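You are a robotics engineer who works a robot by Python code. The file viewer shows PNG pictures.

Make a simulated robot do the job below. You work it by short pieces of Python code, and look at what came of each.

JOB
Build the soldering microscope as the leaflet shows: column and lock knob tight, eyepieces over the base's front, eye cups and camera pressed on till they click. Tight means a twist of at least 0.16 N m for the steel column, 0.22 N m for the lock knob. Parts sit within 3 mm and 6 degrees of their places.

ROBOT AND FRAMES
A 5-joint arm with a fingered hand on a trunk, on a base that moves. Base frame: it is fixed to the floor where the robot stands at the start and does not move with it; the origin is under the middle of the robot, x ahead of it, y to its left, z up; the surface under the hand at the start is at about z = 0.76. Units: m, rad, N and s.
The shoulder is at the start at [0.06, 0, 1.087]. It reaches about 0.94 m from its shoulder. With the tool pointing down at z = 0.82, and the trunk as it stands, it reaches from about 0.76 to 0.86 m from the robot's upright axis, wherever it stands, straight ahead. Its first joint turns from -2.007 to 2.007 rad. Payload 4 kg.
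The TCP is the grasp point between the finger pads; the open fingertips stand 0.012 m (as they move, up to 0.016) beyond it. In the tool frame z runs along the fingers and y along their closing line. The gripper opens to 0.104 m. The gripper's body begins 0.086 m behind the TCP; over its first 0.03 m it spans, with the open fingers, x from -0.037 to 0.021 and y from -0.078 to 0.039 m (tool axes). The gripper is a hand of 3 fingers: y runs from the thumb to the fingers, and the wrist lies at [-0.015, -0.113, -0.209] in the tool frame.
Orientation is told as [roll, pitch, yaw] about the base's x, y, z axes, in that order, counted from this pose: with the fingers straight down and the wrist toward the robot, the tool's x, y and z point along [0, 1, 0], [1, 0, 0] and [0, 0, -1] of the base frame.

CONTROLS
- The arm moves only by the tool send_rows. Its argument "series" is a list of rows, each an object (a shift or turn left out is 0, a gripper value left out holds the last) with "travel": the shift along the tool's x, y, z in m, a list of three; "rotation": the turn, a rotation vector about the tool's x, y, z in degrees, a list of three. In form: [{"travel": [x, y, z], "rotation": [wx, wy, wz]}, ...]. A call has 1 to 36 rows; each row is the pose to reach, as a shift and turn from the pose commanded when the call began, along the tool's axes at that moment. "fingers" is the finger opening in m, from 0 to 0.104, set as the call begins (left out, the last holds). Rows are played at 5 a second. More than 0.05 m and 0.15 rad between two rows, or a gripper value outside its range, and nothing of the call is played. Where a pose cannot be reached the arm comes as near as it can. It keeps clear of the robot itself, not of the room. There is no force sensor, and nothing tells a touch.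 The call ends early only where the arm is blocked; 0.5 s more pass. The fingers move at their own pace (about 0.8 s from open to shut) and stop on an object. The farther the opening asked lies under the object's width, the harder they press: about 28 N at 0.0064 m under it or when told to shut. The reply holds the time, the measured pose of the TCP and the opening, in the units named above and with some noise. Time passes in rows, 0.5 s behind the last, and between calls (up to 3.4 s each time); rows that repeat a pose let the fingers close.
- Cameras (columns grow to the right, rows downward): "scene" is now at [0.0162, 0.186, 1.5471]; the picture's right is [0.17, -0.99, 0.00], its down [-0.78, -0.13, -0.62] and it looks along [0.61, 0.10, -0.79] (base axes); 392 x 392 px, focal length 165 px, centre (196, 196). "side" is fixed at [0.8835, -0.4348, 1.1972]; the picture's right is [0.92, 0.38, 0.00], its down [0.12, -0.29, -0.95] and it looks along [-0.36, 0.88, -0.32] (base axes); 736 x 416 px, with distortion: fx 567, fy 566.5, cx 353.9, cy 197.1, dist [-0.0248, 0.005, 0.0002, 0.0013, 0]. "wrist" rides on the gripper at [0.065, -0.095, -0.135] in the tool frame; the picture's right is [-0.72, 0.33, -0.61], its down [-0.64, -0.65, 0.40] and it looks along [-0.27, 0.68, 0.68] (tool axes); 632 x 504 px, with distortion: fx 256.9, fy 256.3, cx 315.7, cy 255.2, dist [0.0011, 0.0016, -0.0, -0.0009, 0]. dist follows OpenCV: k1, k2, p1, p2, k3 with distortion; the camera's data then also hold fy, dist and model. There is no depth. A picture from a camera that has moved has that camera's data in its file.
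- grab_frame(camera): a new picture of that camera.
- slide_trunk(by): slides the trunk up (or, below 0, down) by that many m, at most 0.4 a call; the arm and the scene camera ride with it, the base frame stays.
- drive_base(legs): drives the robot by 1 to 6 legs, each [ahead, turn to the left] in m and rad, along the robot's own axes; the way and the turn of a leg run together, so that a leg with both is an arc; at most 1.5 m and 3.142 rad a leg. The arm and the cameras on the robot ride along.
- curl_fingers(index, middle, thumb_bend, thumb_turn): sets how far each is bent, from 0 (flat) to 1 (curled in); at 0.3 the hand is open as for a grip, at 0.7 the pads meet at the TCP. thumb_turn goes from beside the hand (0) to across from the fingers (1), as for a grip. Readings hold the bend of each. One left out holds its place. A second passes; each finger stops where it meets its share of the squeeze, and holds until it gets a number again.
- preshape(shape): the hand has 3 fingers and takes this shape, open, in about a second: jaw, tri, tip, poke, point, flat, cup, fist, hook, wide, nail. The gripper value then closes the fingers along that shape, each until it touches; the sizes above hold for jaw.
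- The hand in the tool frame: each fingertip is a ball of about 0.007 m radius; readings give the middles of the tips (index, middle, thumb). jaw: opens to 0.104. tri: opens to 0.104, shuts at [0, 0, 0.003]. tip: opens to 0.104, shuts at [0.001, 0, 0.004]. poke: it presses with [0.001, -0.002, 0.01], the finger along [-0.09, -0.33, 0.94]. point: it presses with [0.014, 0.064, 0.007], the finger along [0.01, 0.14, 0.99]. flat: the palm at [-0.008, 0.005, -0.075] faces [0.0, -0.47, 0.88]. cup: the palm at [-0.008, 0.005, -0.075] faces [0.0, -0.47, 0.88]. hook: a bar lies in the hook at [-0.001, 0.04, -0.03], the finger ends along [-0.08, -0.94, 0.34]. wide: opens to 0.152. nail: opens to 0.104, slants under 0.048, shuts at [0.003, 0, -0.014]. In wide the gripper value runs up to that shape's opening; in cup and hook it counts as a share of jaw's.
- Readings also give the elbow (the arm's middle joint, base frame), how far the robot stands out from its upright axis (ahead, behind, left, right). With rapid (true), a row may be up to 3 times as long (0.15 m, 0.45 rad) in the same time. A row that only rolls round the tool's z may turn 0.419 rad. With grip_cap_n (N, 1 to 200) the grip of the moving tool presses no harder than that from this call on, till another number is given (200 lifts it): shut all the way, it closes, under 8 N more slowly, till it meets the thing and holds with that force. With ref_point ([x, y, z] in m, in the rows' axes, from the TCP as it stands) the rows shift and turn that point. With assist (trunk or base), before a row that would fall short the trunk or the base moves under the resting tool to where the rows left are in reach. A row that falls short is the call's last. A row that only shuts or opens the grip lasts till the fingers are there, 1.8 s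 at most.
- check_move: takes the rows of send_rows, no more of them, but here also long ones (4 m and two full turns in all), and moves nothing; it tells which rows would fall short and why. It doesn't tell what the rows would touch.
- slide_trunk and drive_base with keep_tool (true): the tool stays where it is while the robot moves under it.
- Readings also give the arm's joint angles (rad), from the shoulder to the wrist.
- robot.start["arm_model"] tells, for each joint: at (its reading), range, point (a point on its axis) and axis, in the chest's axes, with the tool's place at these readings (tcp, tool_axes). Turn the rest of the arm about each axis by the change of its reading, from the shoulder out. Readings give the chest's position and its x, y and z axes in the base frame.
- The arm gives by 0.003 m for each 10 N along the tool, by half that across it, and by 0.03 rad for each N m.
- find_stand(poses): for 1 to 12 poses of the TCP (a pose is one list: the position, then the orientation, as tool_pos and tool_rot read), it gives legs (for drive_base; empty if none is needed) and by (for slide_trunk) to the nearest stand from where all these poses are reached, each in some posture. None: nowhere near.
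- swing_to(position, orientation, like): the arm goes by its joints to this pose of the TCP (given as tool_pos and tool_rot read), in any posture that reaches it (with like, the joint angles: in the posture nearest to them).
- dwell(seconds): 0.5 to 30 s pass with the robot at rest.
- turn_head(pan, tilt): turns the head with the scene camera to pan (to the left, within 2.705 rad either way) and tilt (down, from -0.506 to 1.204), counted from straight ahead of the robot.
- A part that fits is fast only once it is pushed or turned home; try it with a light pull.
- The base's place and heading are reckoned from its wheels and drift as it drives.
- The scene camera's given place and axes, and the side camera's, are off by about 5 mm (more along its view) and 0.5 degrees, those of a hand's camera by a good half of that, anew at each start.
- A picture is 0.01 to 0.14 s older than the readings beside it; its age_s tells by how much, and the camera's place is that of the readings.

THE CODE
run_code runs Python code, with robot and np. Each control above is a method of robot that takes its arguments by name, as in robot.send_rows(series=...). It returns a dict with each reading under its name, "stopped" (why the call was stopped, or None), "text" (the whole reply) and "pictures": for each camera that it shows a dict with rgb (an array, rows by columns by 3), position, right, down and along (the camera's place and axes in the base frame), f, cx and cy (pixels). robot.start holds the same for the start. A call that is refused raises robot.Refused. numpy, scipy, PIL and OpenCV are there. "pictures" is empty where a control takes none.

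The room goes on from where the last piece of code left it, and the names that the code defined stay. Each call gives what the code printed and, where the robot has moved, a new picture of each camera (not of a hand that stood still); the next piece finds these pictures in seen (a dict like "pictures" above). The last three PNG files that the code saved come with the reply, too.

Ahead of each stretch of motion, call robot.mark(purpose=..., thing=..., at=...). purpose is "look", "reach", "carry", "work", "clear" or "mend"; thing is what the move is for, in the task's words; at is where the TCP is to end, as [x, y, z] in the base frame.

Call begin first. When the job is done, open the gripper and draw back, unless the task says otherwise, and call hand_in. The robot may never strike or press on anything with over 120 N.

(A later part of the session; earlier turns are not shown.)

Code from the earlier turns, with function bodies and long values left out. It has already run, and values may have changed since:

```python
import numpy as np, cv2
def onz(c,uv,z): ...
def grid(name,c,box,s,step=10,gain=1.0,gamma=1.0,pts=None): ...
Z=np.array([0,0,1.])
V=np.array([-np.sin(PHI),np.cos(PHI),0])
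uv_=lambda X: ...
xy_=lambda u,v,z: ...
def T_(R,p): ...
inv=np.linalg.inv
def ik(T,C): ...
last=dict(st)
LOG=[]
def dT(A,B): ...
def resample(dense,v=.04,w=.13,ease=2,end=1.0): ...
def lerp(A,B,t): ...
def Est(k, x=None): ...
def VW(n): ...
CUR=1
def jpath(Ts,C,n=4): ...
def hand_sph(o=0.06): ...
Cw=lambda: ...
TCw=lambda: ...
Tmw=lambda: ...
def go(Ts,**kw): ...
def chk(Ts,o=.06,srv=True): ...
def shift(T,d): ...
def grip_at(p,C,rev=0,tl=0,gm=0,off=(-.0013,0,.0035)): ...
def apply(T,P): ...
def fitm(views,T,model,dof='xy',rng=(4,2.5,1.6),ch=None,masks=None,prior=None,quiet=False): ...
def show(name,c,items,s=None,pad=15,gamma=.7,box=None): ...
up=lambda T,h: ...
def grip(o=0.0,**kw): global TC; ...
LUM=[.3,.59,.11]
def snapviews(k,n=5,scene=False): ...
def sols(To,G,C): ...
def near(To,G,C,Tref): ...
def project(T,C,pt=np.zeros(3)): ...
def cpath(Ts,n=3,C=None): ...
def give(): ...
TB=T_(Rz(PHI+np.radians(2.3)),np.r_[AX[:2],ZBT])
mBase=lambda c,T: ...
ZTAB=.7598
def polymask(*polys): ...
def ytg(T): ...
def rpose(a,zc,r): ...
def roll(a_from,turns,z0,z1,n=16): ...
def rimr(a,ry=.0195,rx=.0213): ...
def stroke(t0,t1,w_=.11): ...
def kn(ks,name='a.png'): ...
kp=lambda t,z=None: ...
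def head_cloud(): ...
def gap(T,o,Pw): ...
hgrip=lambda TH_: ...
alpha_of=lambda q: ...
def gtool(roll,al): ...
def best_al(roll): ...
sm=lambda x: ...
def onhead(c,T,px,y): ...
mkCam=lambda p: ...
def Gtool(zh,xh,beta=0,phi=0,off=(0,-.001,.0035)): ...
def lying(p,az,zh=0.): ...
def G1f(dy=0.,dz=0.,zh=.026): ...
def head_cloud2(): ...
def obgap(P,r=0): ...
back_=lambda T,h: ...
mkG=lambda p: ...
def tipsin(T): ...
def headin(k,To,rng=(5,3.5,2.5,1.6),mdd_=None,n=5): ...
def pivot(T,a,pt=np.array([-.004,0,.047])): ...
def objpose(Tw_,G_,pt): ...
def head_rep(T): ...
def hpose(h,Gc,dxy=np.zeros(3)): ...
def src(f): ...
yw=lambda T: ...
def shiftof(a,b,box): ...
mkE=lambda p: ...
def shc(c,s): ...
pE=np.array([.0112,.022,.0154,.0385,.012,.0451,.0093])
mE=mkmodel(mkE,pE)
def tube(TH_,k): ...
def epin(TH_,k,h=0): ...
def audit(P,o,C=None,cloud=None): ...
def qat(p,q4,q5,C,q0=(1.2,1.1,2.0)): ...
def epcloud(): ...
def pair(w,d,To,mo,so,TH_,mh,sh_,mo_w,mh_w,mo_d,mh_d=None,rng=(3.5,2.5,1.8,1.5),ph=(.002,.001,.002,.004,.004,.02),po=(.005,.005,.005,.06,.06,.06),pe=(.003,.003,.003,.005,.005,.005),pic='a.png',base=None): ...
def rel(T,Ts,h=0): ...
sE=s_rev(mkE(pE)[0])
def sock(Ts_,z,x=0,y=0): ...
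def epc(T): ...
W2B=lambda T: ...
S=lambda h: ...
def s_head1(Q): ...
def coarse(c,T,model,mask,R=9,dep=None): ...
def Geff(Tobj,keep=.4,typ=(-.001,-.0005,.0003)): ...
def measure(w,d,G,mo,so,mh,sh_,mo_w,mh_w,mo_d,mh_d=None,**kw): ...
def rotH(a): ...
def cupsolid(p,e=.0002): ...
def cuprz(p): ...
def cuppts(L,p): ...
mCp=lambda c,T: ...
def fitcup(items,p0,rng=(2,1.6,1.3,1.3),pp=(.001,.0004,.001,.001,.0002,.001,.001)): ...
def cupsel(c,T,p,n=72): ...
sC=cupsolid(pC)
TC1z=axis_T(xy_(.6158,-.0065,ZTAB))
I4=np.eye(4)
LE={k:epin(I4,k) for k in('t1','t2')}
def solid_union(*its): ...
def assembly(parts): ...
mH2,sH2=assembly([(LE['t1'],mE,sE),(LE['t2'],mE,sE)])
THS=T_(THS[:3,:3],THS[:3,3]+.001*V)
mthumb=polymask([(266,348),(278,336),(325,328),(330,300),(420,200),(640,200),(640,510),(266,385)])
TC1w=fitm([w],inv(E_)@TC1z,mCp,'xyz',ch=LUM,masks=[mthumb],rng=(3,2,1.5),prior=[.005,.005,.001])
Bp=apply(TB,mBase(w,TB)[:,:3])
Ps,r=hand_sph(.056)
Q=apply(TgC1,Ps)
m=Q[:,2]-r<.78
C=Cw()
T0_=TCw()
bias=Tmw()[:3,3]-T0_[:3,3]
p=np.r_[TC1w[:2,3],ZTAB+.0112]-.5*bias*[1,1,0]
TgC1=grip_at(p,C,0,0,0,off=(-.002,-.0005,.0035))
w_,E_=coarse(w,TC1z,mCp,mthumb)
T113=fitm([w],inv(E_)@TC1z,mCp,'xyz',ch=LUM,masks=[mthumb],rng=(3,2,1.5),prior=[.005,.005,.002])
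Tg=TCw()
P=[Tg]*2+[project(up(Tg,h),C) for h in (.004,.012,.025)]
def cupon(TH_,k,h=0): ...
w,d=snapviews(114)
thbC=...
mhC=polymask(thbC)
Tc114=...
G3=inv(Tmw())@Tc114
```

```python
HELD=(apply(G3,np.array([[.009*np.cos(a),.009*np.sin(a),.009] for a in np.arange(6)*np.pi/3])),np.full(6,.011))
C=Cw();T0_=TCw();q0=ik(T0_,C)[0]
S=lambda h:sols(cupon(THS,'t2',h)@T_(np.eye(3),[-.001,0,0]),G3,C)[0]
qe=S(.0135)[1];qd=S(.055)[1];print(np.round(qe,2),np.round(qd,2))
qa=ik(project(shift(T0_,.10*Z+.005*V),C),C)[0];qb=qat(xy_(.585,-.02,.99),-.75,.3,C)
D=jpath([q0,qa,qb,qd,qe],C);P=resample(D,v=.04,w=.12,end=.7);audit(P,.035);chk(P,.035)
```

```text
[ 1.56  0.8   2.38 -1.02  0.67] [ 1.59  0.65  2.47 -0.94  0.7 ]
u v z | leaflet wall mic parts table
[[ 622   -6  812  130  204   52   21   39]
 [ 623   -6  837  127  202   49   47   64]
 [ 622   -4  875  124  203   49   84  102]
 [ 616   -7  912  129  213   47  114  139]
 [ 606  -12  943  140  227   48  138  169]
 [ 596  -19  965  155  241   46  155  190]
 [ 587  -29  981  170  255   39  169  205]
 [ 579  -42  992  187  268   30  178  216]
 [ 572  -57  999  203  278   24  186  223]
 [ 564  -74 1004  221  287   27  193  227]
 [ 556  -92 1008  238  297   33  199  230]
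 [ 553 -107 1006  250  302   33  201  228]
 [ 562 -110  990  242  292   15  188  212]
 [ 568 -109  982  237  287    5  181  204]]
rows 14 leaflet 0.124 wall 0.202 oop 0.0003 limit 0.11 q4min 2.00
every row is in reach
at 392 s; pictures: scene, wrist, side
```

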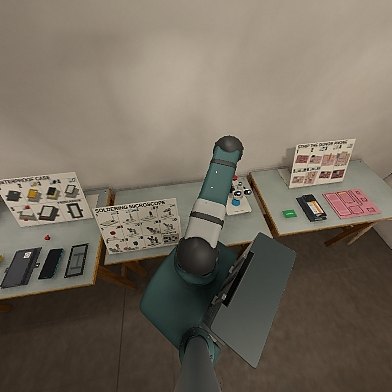

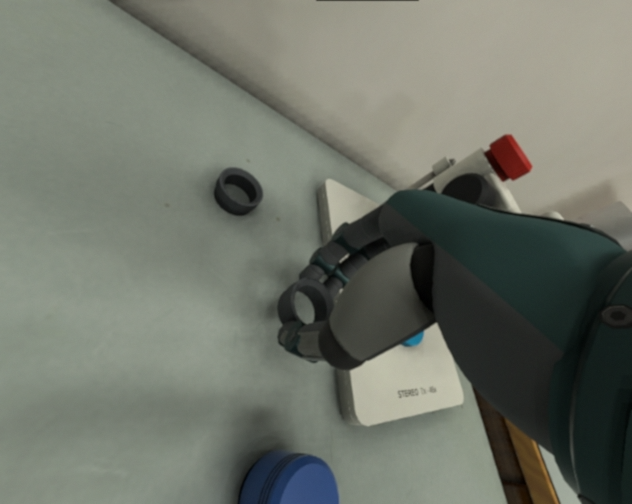

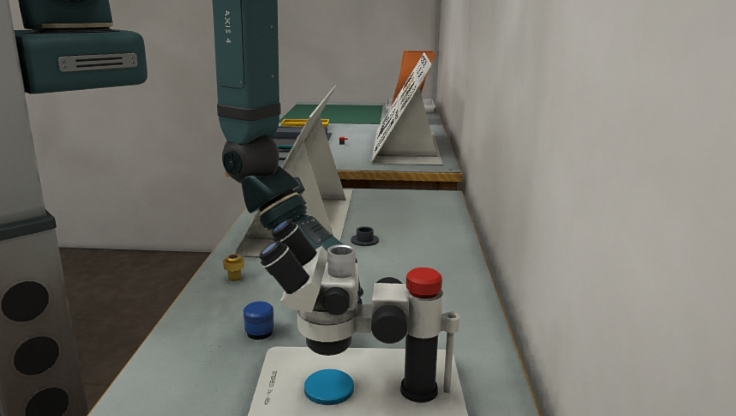

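```python
go(P);print(last['fingertips']);w,d=snapviews(115)
Tc=Tmw()@G3
show('a.png',w,[(Tc,mCp),(THS,mH2)],box=(200,220,400,400),s=5)
show('b.png',d,[(Tc,mCp),(THS,mH2)],box=(225,170,365,300),s=7)
```

```text
t 394.8 stopped None | meas uvz [ 0.5596 -0.1351  0.9825] rpy [ 32.1 -11.2 -76.4] open 0.0262 bend [0.6, 0.6, 0.59, 1.0] q [ 1.557  0.794  2.381 -1.025  0.67 ] chest [0.1045, 0.1916, 1.2717]
   cmd uvz [ 0.5618 -0.1344  0.982 ] rpy [ 32.  -11.2 -76.4] | cmd-want mm 0.2 mrad 0.2 | meas-cmd uvz mm [-2.2 -0.7  0.5] rot mrad [-0.9 -1.8  1.2]
   world uvz [ 0.5653 -0.1098  0.9825] rpy [ 32.1 -11.2 -74. ]
[[0.0067, 0.0212, 0.004], [-0.0111, 0.0214, 0.0039], [0.0, -0.0232, 0.0023]]
a.png box (200, 220, 400, 400) s 5
b.png box (225, 170, 365, 300) s 7
at 395 s; pictures: scene, wrist, side, a.png, b.png
```

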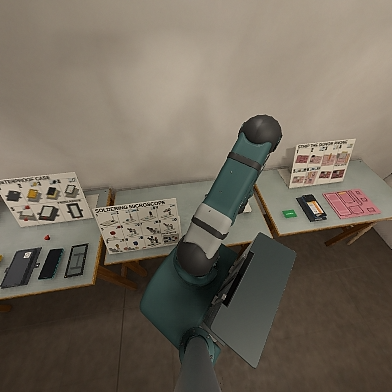

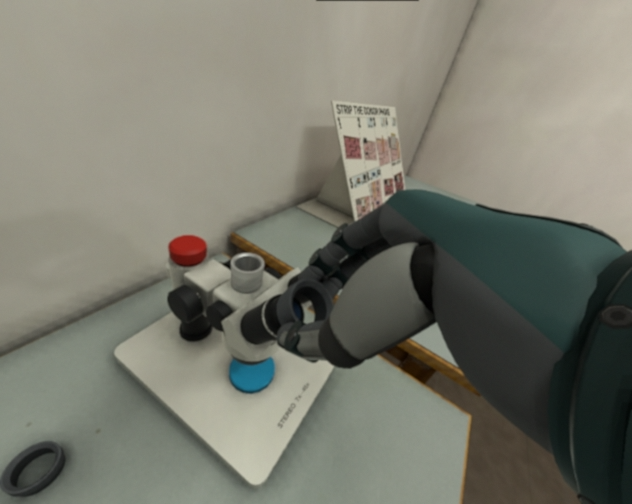

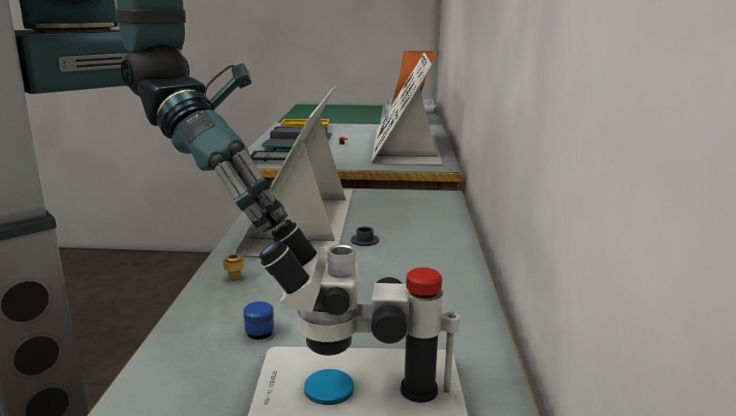

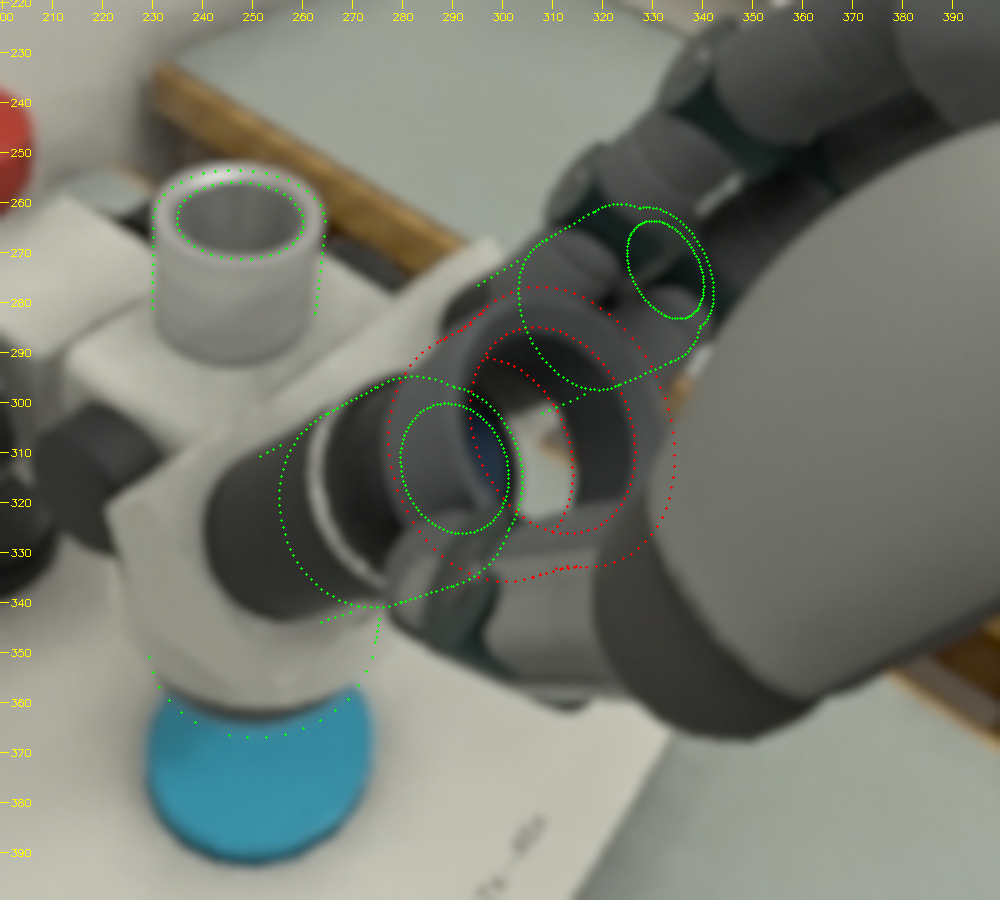

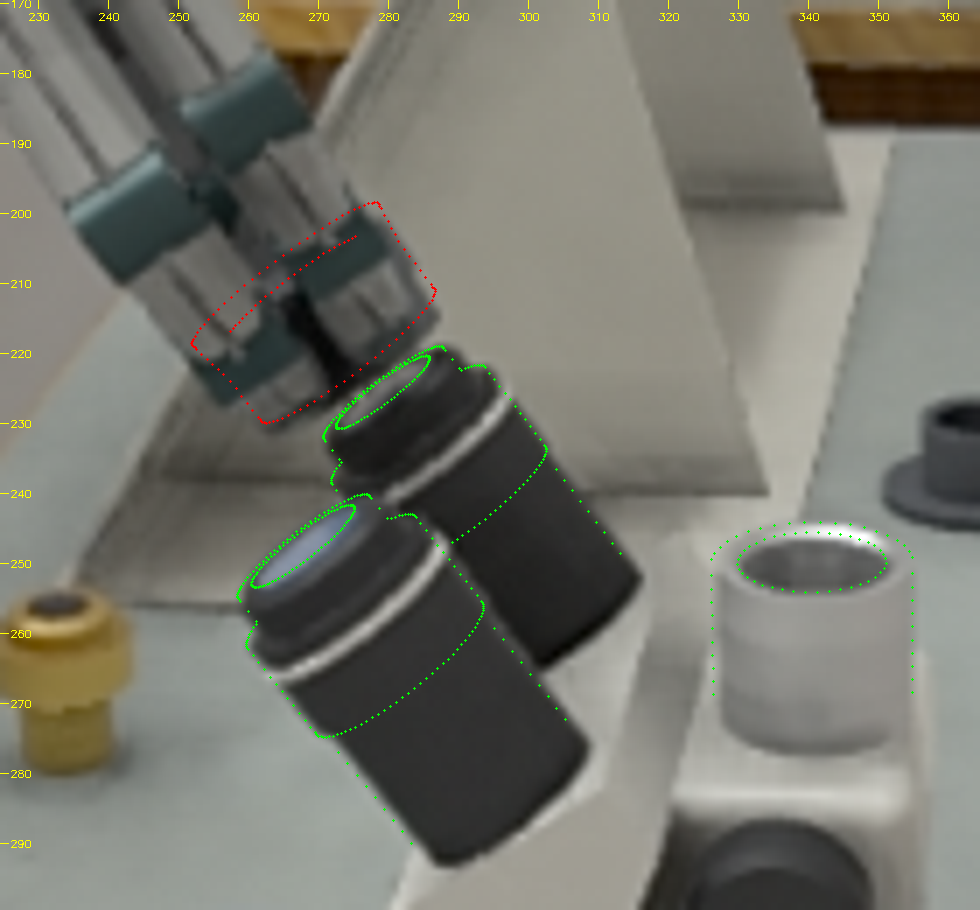

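```python
mdC=polymask([(225,170),(276,170),(275,200),(281,211),(281,216),(271,222),(265,227),(258,229),(225,235)])
mhC2=polymask(thbC,[(300,255),(345,255),(345,292),(333,296),(322,279),(308,274),(296,279)])
fingC=[(296,280),(303,250),(335,220),(420,180),(420,240),(345,298),(330,292),(315,284)]
mhH=polymask(fingC,thbC)
Tc115,H115,E115=measure(w,d,G3,mCp,sC,mH2,sH2,mhC2,mhH,mdC,polymask([(225,170),(276,170),(290,214),(262,234),(225,235)]),po=(.003,.003,.003,.08,.08,.08));rel(Tc115,cupon(H115,'t2'));
grid('b.png',d,(240,185,310,250),14,10,gamma=.5);grid('c.png',w,(255,260,350,350),10,10,gamma=.45)
```

```text
coarse px 9.0 -5.5 cam moves [ 3.7  5.3 -4.6]
pair: cam [ 2.3 -2.9 -4.1  0.5  0.2  3.5] obj [  0.7   2.6   1.2 -18.4  56.8 -56.2] head [ 0.4  0.5 -0.2  1.8  2.4  5.2] bias [-0.84 -0.28] res [(85, 0.16), (30, 0.45), (125, 0.2), (597, 0.11)]
barrel vs ring [  0.3   2.1 -44.2] axis [ 0.002 -0.002  1.   ] yaw 180.8
   in socket frame mm [ 0.1 -6.5 10.1] tilt [-0.054 -0.05 ]
at 395 s; pictures: a.png, b.png, c.png
```

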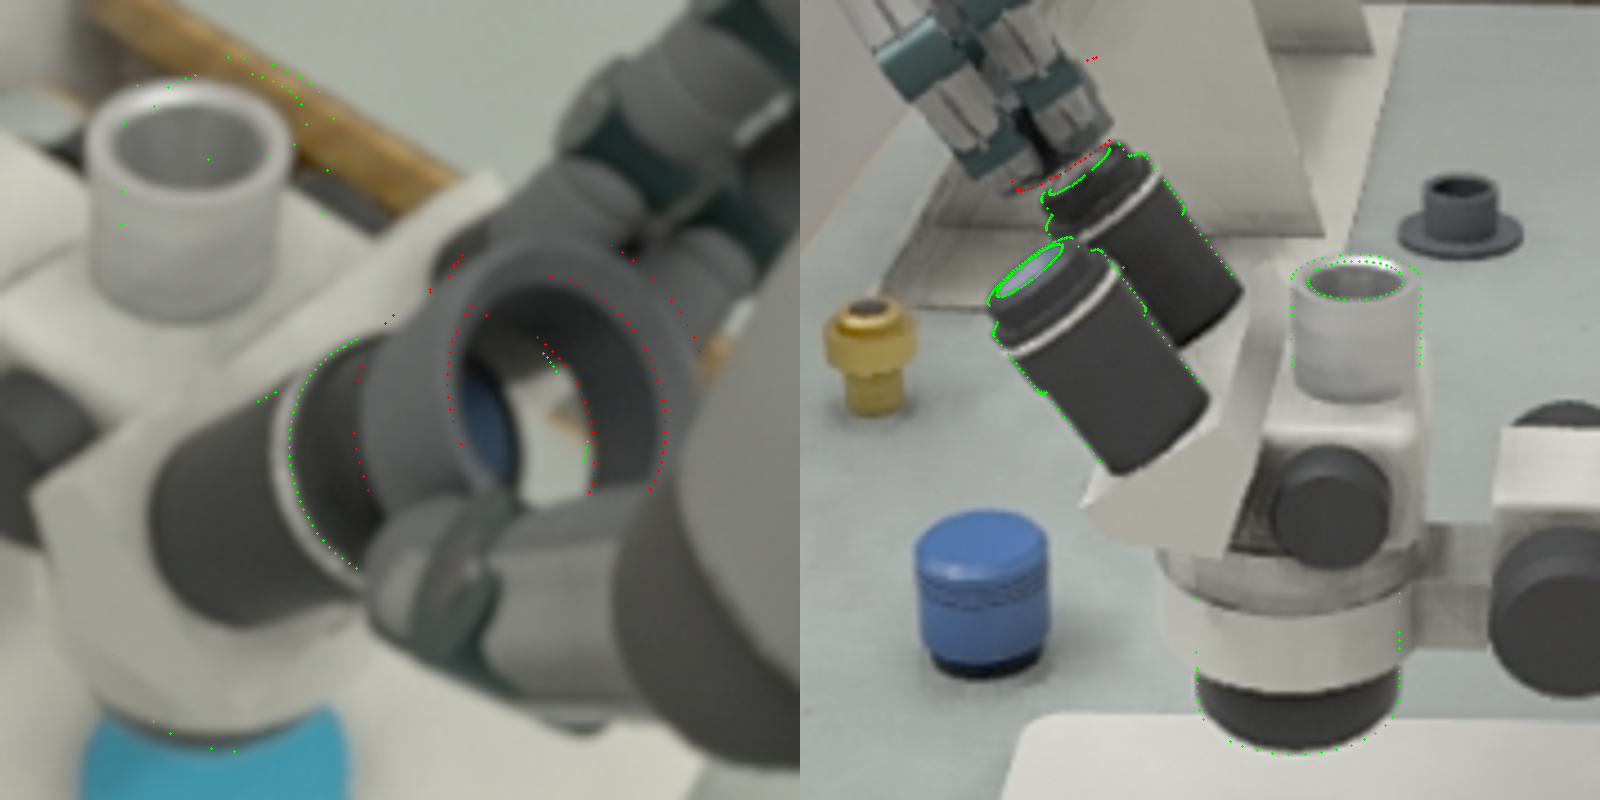

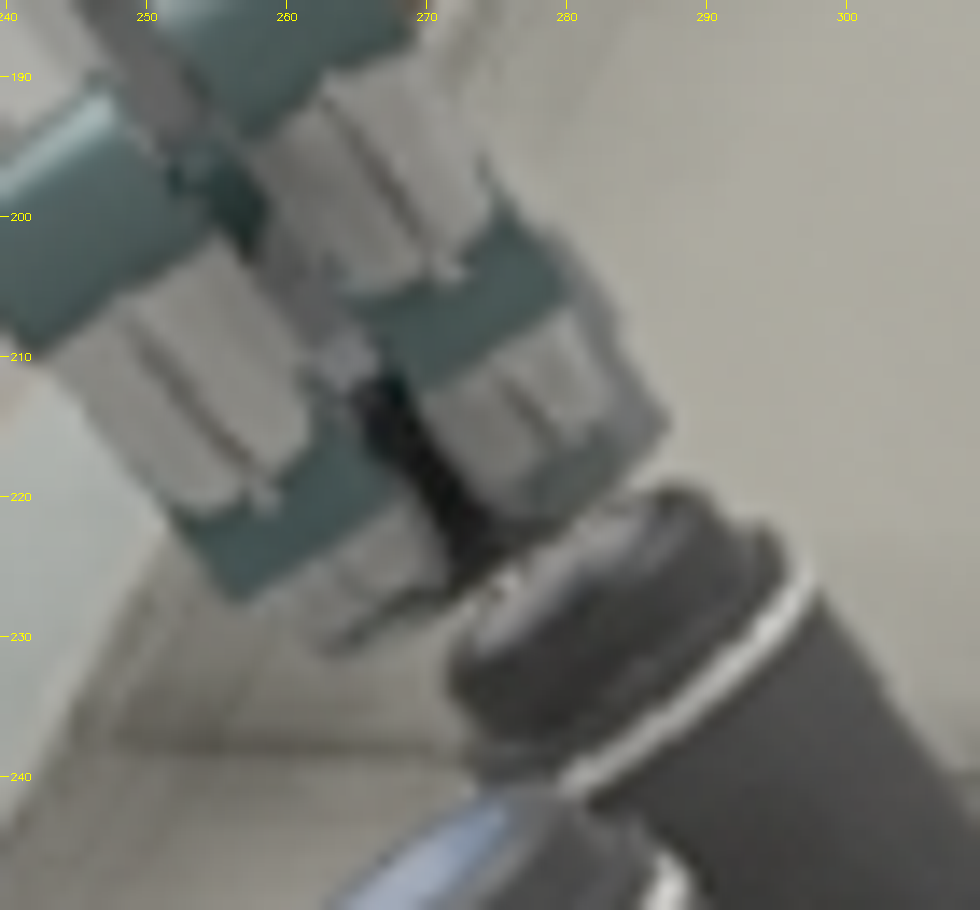

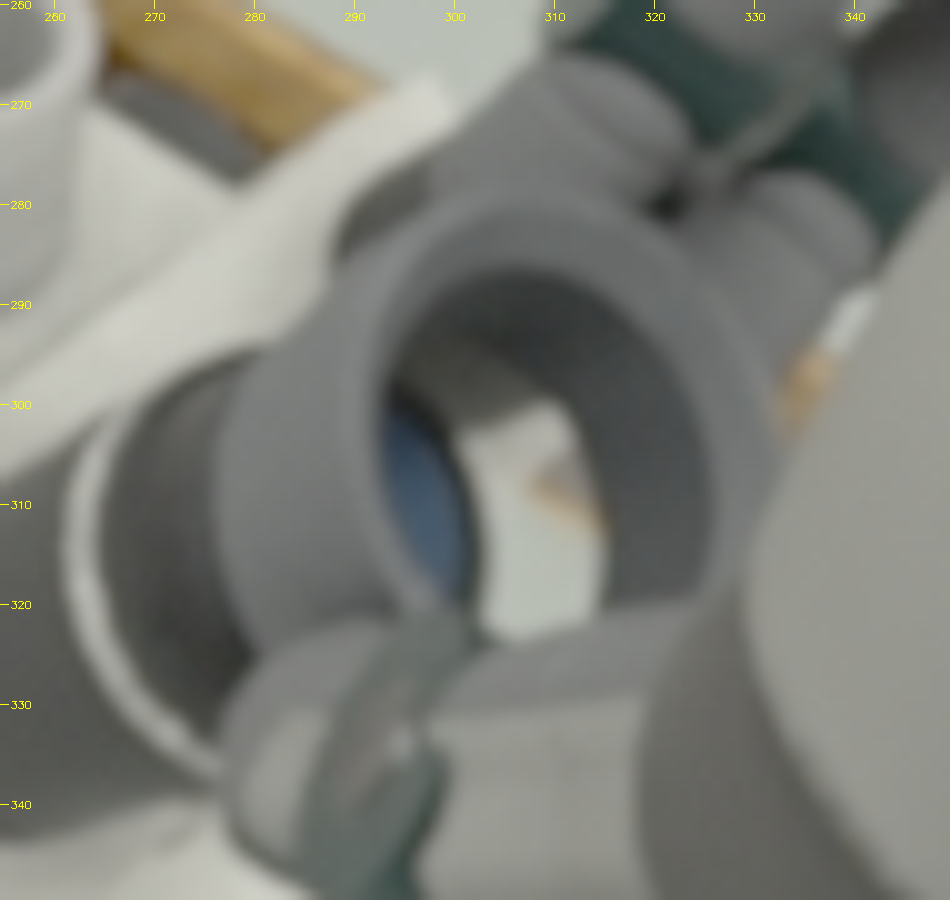

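```python
def mEm(c,T):
    M=mE(c,T);return M[M[:,2]>.0228]
mH2,sH2=assembly([(LE['t1'],mEm,sE),(LE['t2'],mEm,sE)])
mdH=polymask([(225,170),(276,170),(290,214),(262,234),(225,235)])
mdC=polymask([(225,170),(277,170),(277,201),(281,208),(283,214),(276,220),(270,221),(264,228),(258,229),(225,235)])
Tw_=fitm([w],Tmw()@G3,mCp,'xyzab',ch=LUM,prior=[.003,.003,.003,.08,.08],masks=[mhC2],rng=(3,2,1.5,1.5));Gx=inv(Tmw())@Tw_;print('in tool',np.round(1000*apply(Gx,[0,0,.010]),1),np.round(Gx[:3,2],3))
Tc115,H115,E115=pair(w,d,Tw_,mCp,sC,THS,mH2,sH2,mhC2,mhH,mdC,mdH,rng=(3.5,2.5,1.8,1.5),po=(.003,.003,.003,.08,.08,.08));rel(Tc115,cupon(H115,'t2'));
Gx=inv(E115@Tmw())@Tc115;print('in tool',np.round(1000*apply(Gx,[0,0,.010]),1),np.round(Gx[:3,2],3))
```

```text
fit xyzab moved [ -0.3   0.8  -0.3 -37.8  36.1] bias [-0.] med res 0.13 n [109] -> uvz [ 0.5705 -0.1091  0.9724] axis [-0.545  0.027  0.838]
in tool [-0.7 -1.3  1.2] [ 0.017 -0.009 -1.   ]
pair: cam [-0.1  1.5 -0.3 -0.1 -0.2 -6.3] obj [ 1.  -0.6 -2.7  9.2 10.1  6.2] head [ 0.3  0.2  0.   1.4  4.  16.7] bias [ 0.34 -0.14] res [(110, 0.17), (59, 0.19), (164, 0.24), (569, 0.13)]
barrel vs ring [  0.1   1.8 -43.9] axis [ 0.004 -0.001  1.   ] yaw 181.5
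   in socket frame mm [ 2.2 -0.7 12.1] tilt [-0.041 -0.03 ]
in tool [-1.9  0.4  3.8] [ 0.022  0.008 -1.   ]
at 395 s; pictures: a.png
```

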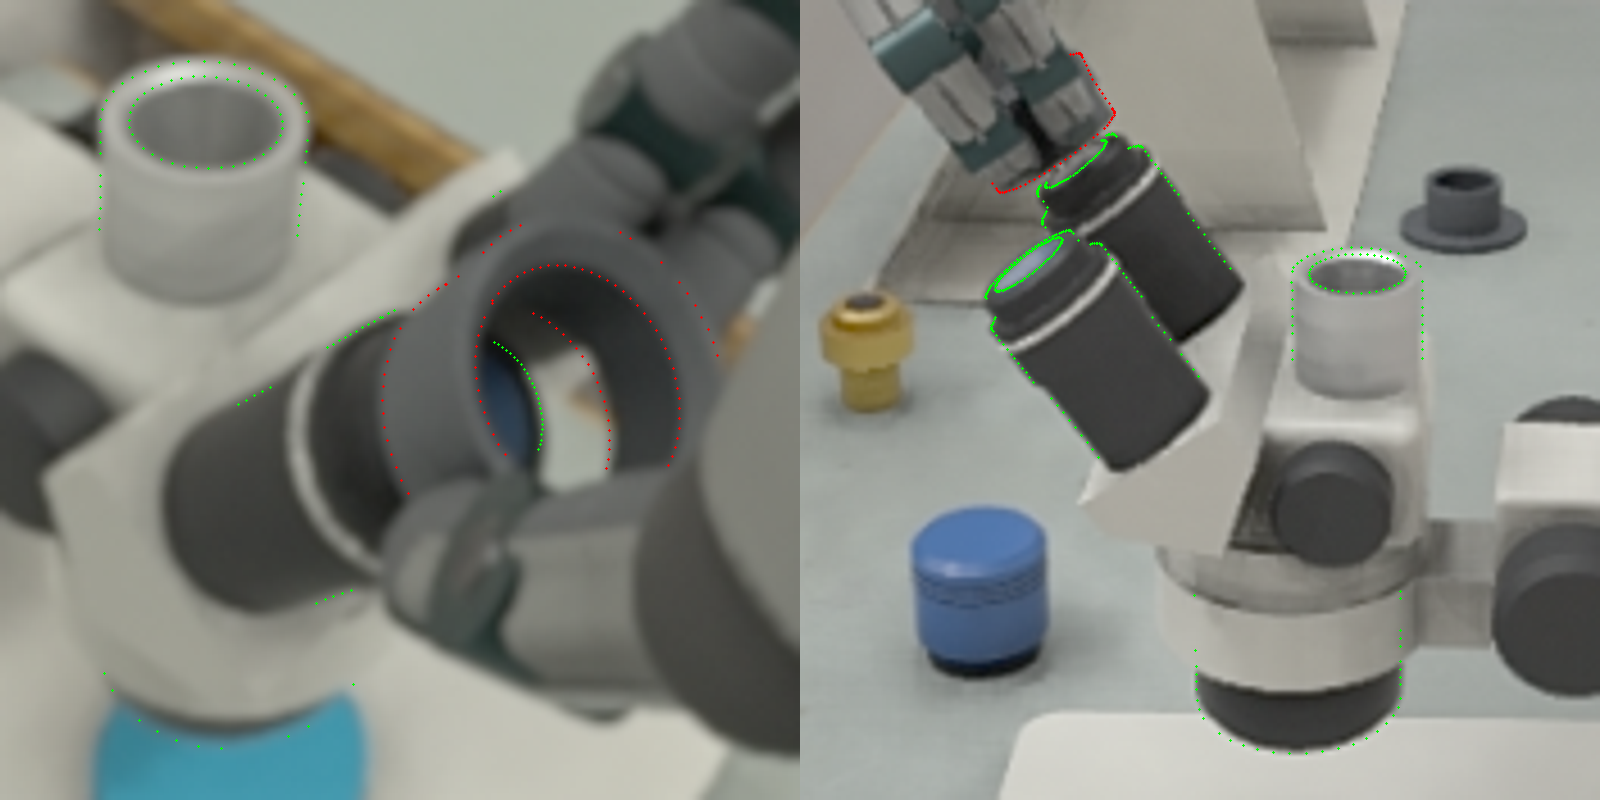

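```python
T0_=TCw();Gc=Geff(Tc115,keep=.85);Ts_=cupon(H115,'t2');G3=Gx.copy()
Tn=near(sock(Ts_,.0088),Gc,C,T0_);print(np.round(1000*uv_(Tn[:3,3]-T0_[:3,3]),1),dT(Tn,T0_))
go([project(lerp(T0_,Tn,t),C) for t in (.5,.85,1)])
w,d=snapviews(116)
sh_=np.array([3.5,1.5])
mdH=polymask(np.array([(225,170),(276,170),(290,214),(262,234),(225,235)])+sh_)
mdC=polymask(np.array([(225,170),(277,170),(277,201),(281,208),(283,214),(276,220),(270,221),(264,228),(258,229),(225,235)])+sh_)
Tc116,H116,E116=pair(w,d,Tmw()@G3,mCp,sC,H115,mH2,sH2,mhC2,mhH,mdC,mdH,rng=(3.5,2.5,1.8,1.5),po=(.003,.003,.003,.04,.04,.04),ph=(.0007,.0005,.0007,.002,.002,.005));rel(Tc116,cupon(H116,'t2'));
Gx=inv(E116@Tmw())@Tc116;print('in tool',np.round(1000*apply(Gx,[0,0,.010]),1),np.round(Gx[:3,2],3))
grid('b.png',d,(240,185,310,250),14,10,gamma=.5)
```

```text
[ 3.  -1.3 -1.6] (np.float64(0.0036735334985611603), 0.10039542908573425)
t 395.8 stopped None | meas uvz [ 0.5637 -0.1365  0.9802] rpy [ 35.3  -7.8 -80.1] open 0.0267 bend [0.59, 0.6, 0.59, 1.0] q [ 1.559  0.798  2.367 -0.991  0.766] chest [0.1046, 0.1917, 1.2717]
   cmd uvz [ 0.5648 -0.1358  0.9804] rpy [ 35.3  -7.6 -80.1] | cmd-want mm 0.1 mrad 0.2 | meas-cmd uvz mm [-1.1 -0.7 -0.2] rot mrad [-3.  -0.5  0.4]
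   world uvz [ 0.5695 -0.1111  0.9802] rpy [ 35.3  -7.8 -77.8]
pair: cam [-0.3 -0.  -2.  -0.3 -3.2 -3.5] obj [-0.6  1.4 -0.1 -6.9  4.3 -4.1] head [-0.1  0.  -0.2 -0.1  1.  -0.8] bias [ 0.12 -0.32] res [(112, 0.22), (52, 0.4), (147, 0.19), (439, 0.16)]
barrel vs ring [ -0.    1.8 -44.1] axis [ 0.005 -0.001  1.   ] yaw 181.4
   in socket frame mm [-0.1  0.5  8.3] tilt [-0.004 -0.006]
in tool [-0.8 -0.7  2. ] [ 0.03   0.005 -1.   ]
at 396 s; pictures: scene, wrist, side, a.png, b.png
```

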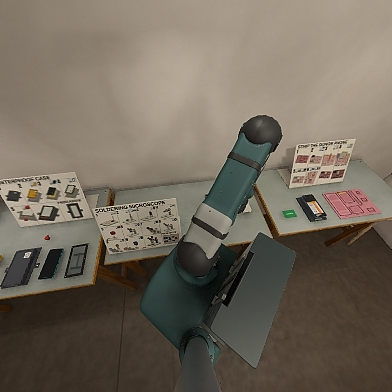

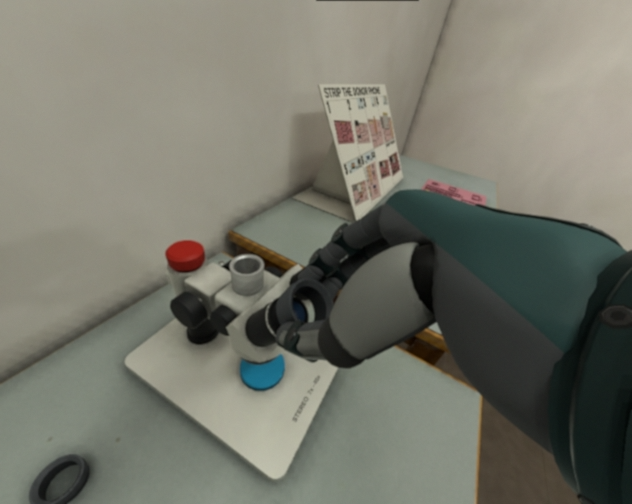

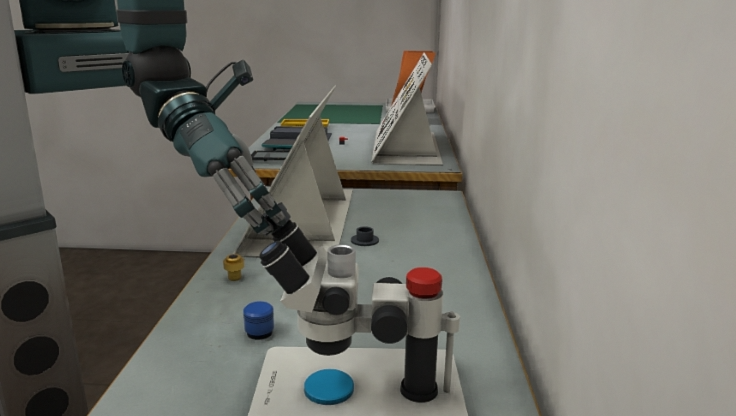

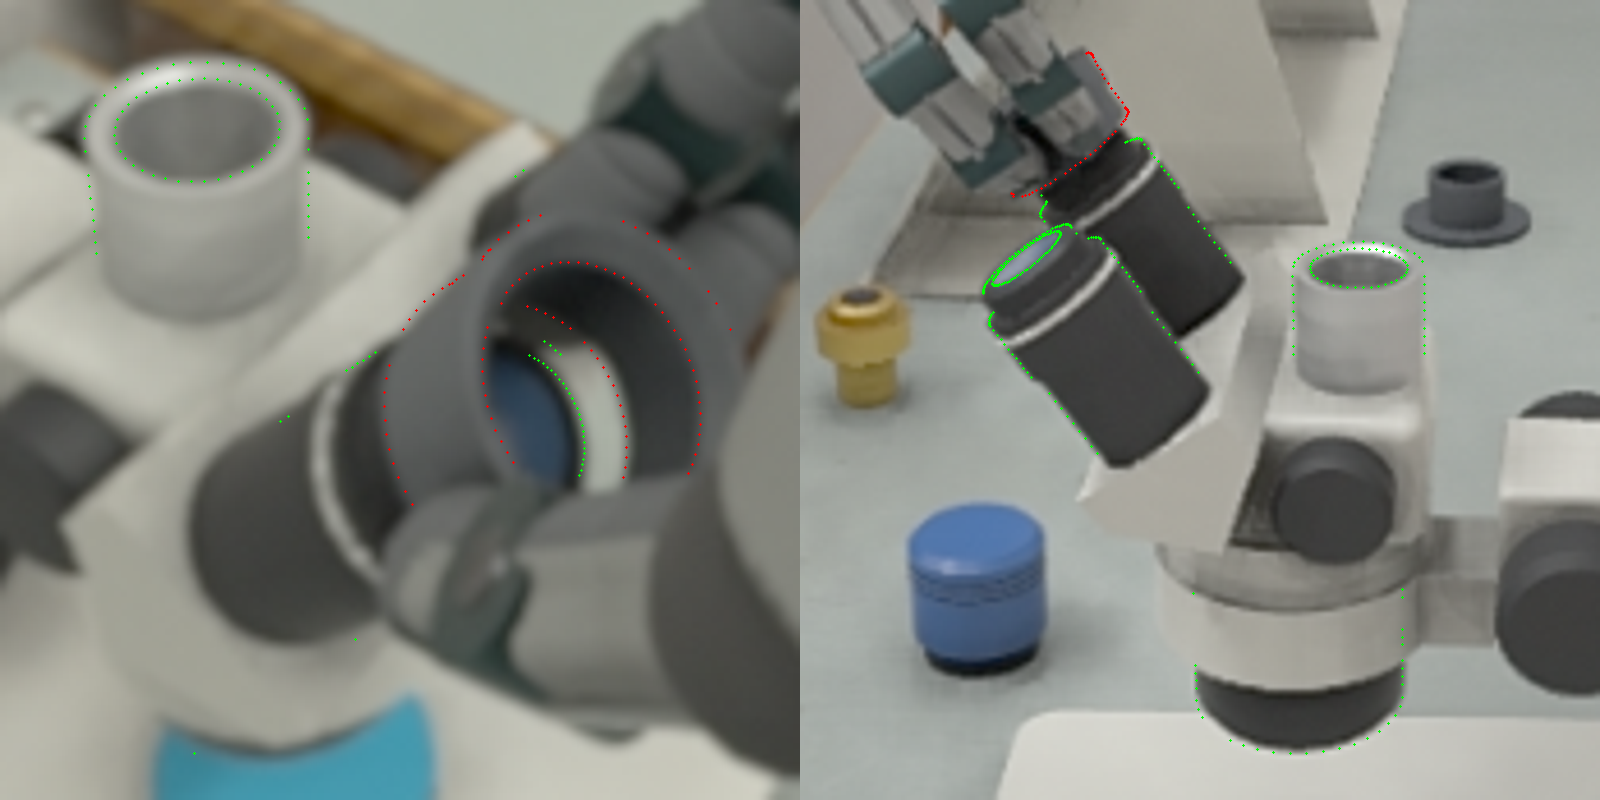

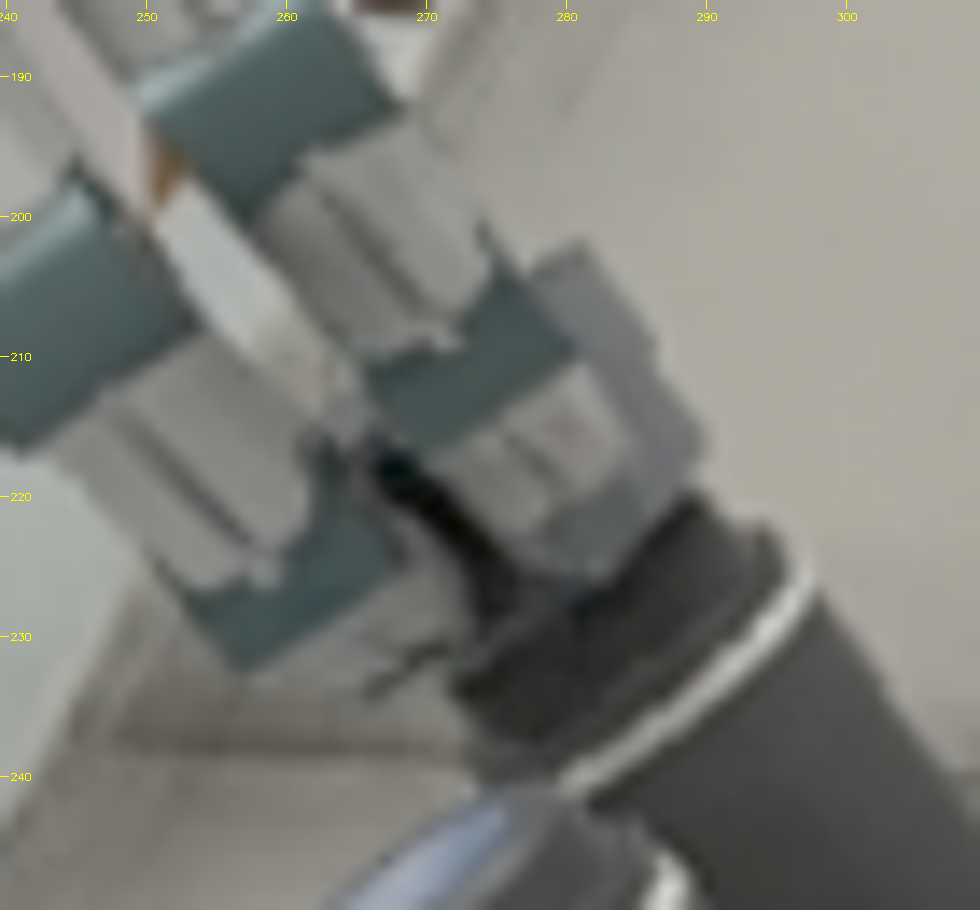

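```python
T0_=TCw();Gc=inv(T0_)@Tc116;Ts_=cupon(H116,'t2')
cmdz=lambda z,x=0,y=0:near(sock(Ts_,z,x,y),Gc,C,T0_)
P=[cmdz(z) for z in (.0065,.004,.001,-.0015)]
robot.mark(purpose='work',thing='eye cup',at=W2B(cmdz(0)))
go(P);give();w,d=snapviews(117)
def cupstate(w,d,Tguess,k,mh,sh_,dxy,pic='a.png'):
    mdH=polymask(np.array([(225,170),(276,170),(290,214),(262,234),(225,235)])+dxy)
    mdC=polymask(np.array([(225,170),(274,170),(274,203),(278,209),(279,215),(276,220),(270,221),(264,228),(258,229),(225,235)])+dxy)
    Tc,H,E=pair(w,d,Tguess,mCp,sC,H116,mh,sh_,mhC2,mhH,mdC,mdH,rng=(3.5,2.5,1.8,1.5),po=(.003,.003,.003,.04,.04,.04),ph=(.0007,.0005,.0007,.002,.002,.01),pic=pic);rel(Tc,cupon(H,k));return Tc,H,E
Tc117,H117,E117=cupstate(w,d,sock(Ts_,.001),'t2',mH2,sH2,np.array([8,7.5]))
grid('b.png',d,(250,190,320,255),14,10,gamma=.5)
```

```text
t 397.1 stopped None | meas uvz [ 0.5693 -0.1357  0.9724] rpy [ 35.5  -7.4 -79.9] open 0.0272 bend [0.6, 0.6, 0.59, 1.0] q [ 1.55   0.824  2.344 -0.993  0.775] chest [0.1043, 0.1917, 1.2717]
   cmd uvz [ 0.5704 -0.1355  0.9723] rpy [ 35.6  -7.4 -79.9] | cmd-want mm 0.1 mrad 0.2 | meas-cmd uvz mm [-1.1 -0.2  0.1] rot mrad [-0.8  1.   0. ]
   world uvz [ 0.5751 -0.1101  0.9724] rpy [ 35.5  -7.4 -77.6]
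   give: joints mrad [ 1. -4.  2.  4. -1.] rot [-0.8  1.   0. ] tips [[0.0062, 0.0201, 0.0044], [-0.0106, 0.0204, 0.0038], [0.0018, -0.0227, 0.0026]]
pair: cam [-2.   1.4  1.1  1.7  2.6  2.4] obj [  0.2   0.4  -0.8 -10.4   4.4  -7.2] head [ 0.1  0.1 -0.2 -0.  -0.2 -9.4] bias [0.49 0.49] res [(79, 0.24), (48, 0.26), (194, 0.2), (396, 0.14)]
barrel vs ring [  0.1   1.9 -44.3] axis [ 0.005 -0.001  1.   ] yaw 180.9
   in socket frame mm [0.5 0.3 0.7] tilt [-0.005 -0.007]
at 397 s; pictures: scene, wrist, side, a.png, b.png
```

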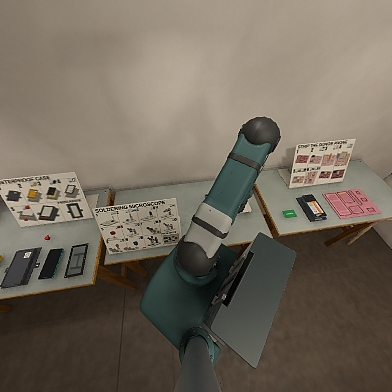

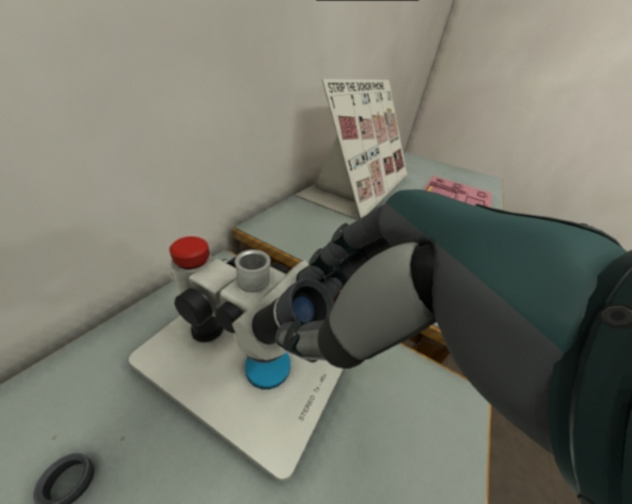

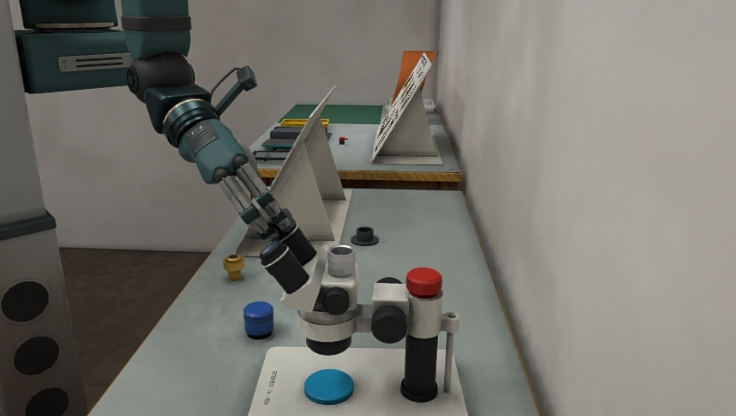

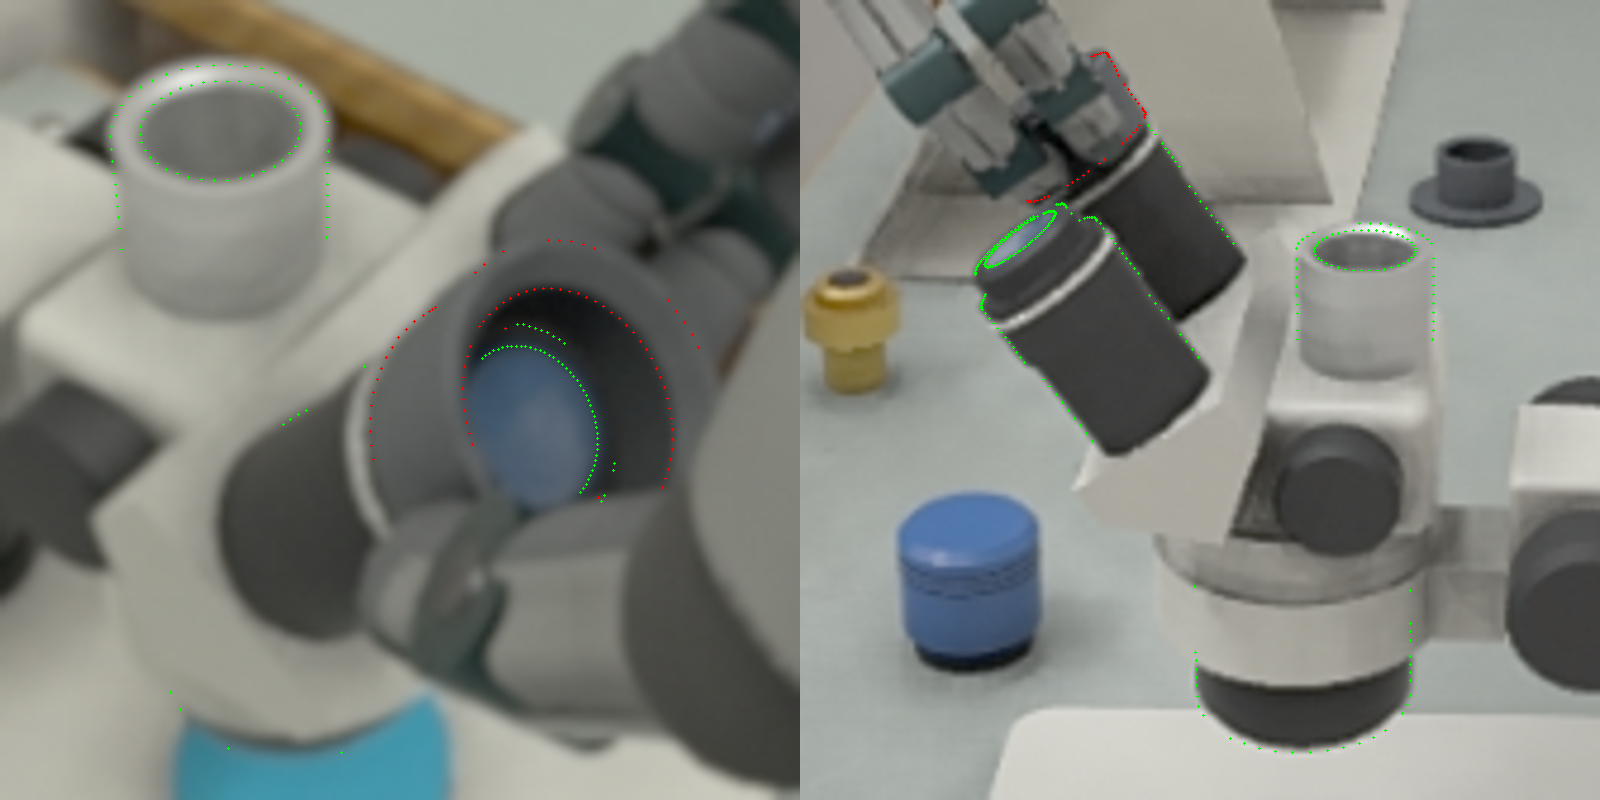

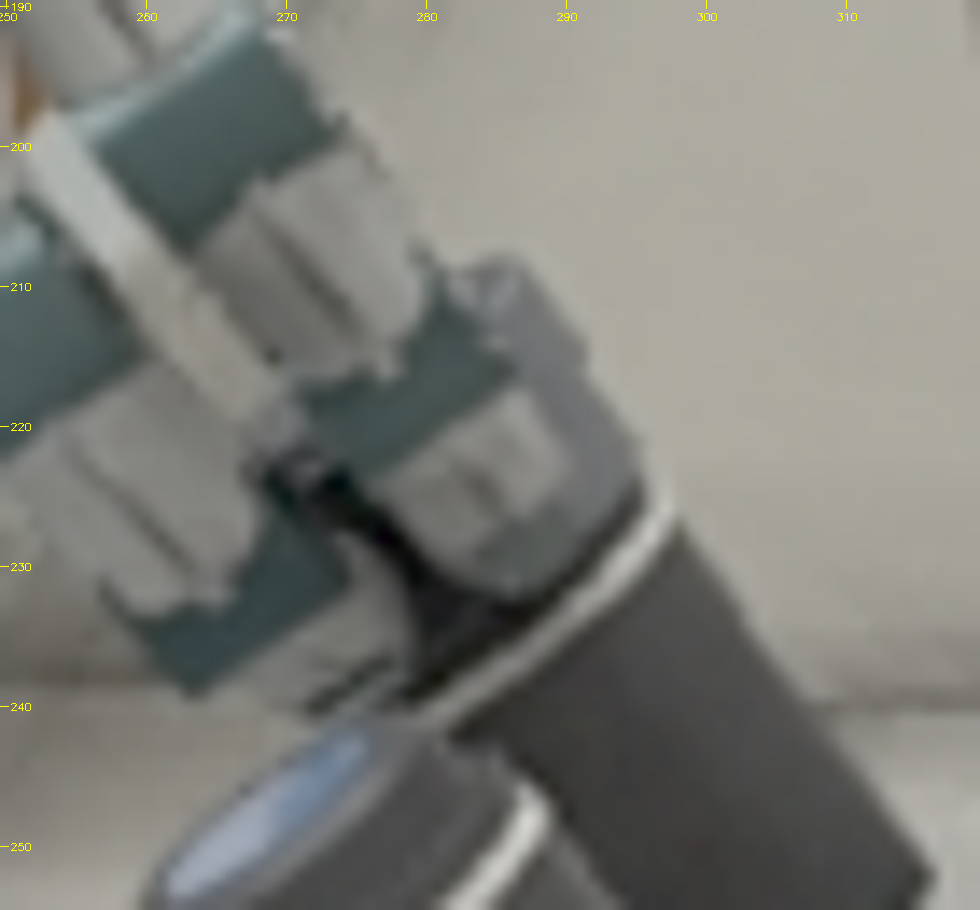

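```python
go([cmdz(z) for z in (-.0035,-.0055,-.0075)]);give();w,d=snapviews(118)
Tc118,H118,E118=cupstate(w,d,sock(Ts_,.000),'t2',mH2,sH2,np.array([9,8.5]))
a=VW('D116')['rgb'].astype(float)
for k in('D117','D118'):
    b=VW(k)['rgb'].astype(float);print(k,'t1',shiftof(a,b,(256,250,312,298)),'port',shiftof(a,b,(322,240,360,280)),'block',shiftof(a,b,(364,272,410,348)),'plate',shiftof(a,b,(298,365,360,408)))
grid('b.png',d,(250,190,320,255),14,10,gamma=.5)
```

```text
t 398.2 stopped None | meas uvz [ 0.5722 -0.1371  0.9674] rpy [ 35.6  -7.8 -79.6] open 0.0283 bend [0.62, 0.61, 0.58, 1.0] q [ 1.545  0.845  2.327 -1.005  0.771] chest [0.104, 0.1921, 1.2707]
   cmd uvz [ 0.5737 -0.1353  0.9673] rpy [ 35.5  -7.7 -79.5] | cmd-want mm 0.2 mrad 0.1 | meas-cmd uvz mm [-1.6 -1.7  0.1] rot mrad [-1.6 -2.1 -1.2]
   world uvz [ 0.578  -0.1113  0.9674] rpy [ 35.6  -7.8 -77.2]
   give: joints mrad [ 1. -3. -1.  1. -1.] rot [-1.6 -2.1 -1.2] tips [[0.0055, 0.0187, 0.003], [-0.0113, 0.0192, 0.0026], [0.0008, -0.0211, 0.0017]]
pair: cam [-0.9  1.9  0.4  0.6  0.5 -0.6] obj [ -0.6   0.5  -0.3 -21.4   7.3 -14.3] head [ 0.3 -0.  -0.7  0.4 -0.1 -4.6] bias [0.56 0.26] res [(69, 0.38), (52, 0.4), (205, 0.17), (397, 0.15)]
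barrel vs ring [  0.3   1.8 -44.8] axis [ 0.005 -0.002  1.   ] yaw 181.2
   in socket frame mm [0.7 0.  0.9] tilt [-0.008 -0.023]
D117 t1 (array([-0.01,  0.  ], dtype=float32), 1.0) port (array([0.  , 0.01], dtype=float32), 0.999) block (array([-0.01,  0.01], dtype=float32), 1.0) plate (array([-0.01,  0.01], dtype=float32), 1.0)
D118 t1 (array([0.35, 0.56], dtype=float32), 0.987) port (array([0.22, 0.27], dtype=float32), 0.955) block (array([-0.01,  0.13], dtype=float32), 0.998) plate (array([-0.02,  0.01], dtype=float32), 1.0)
at 398 s; pictures: scene, wrist, side, a.png, b.png
```

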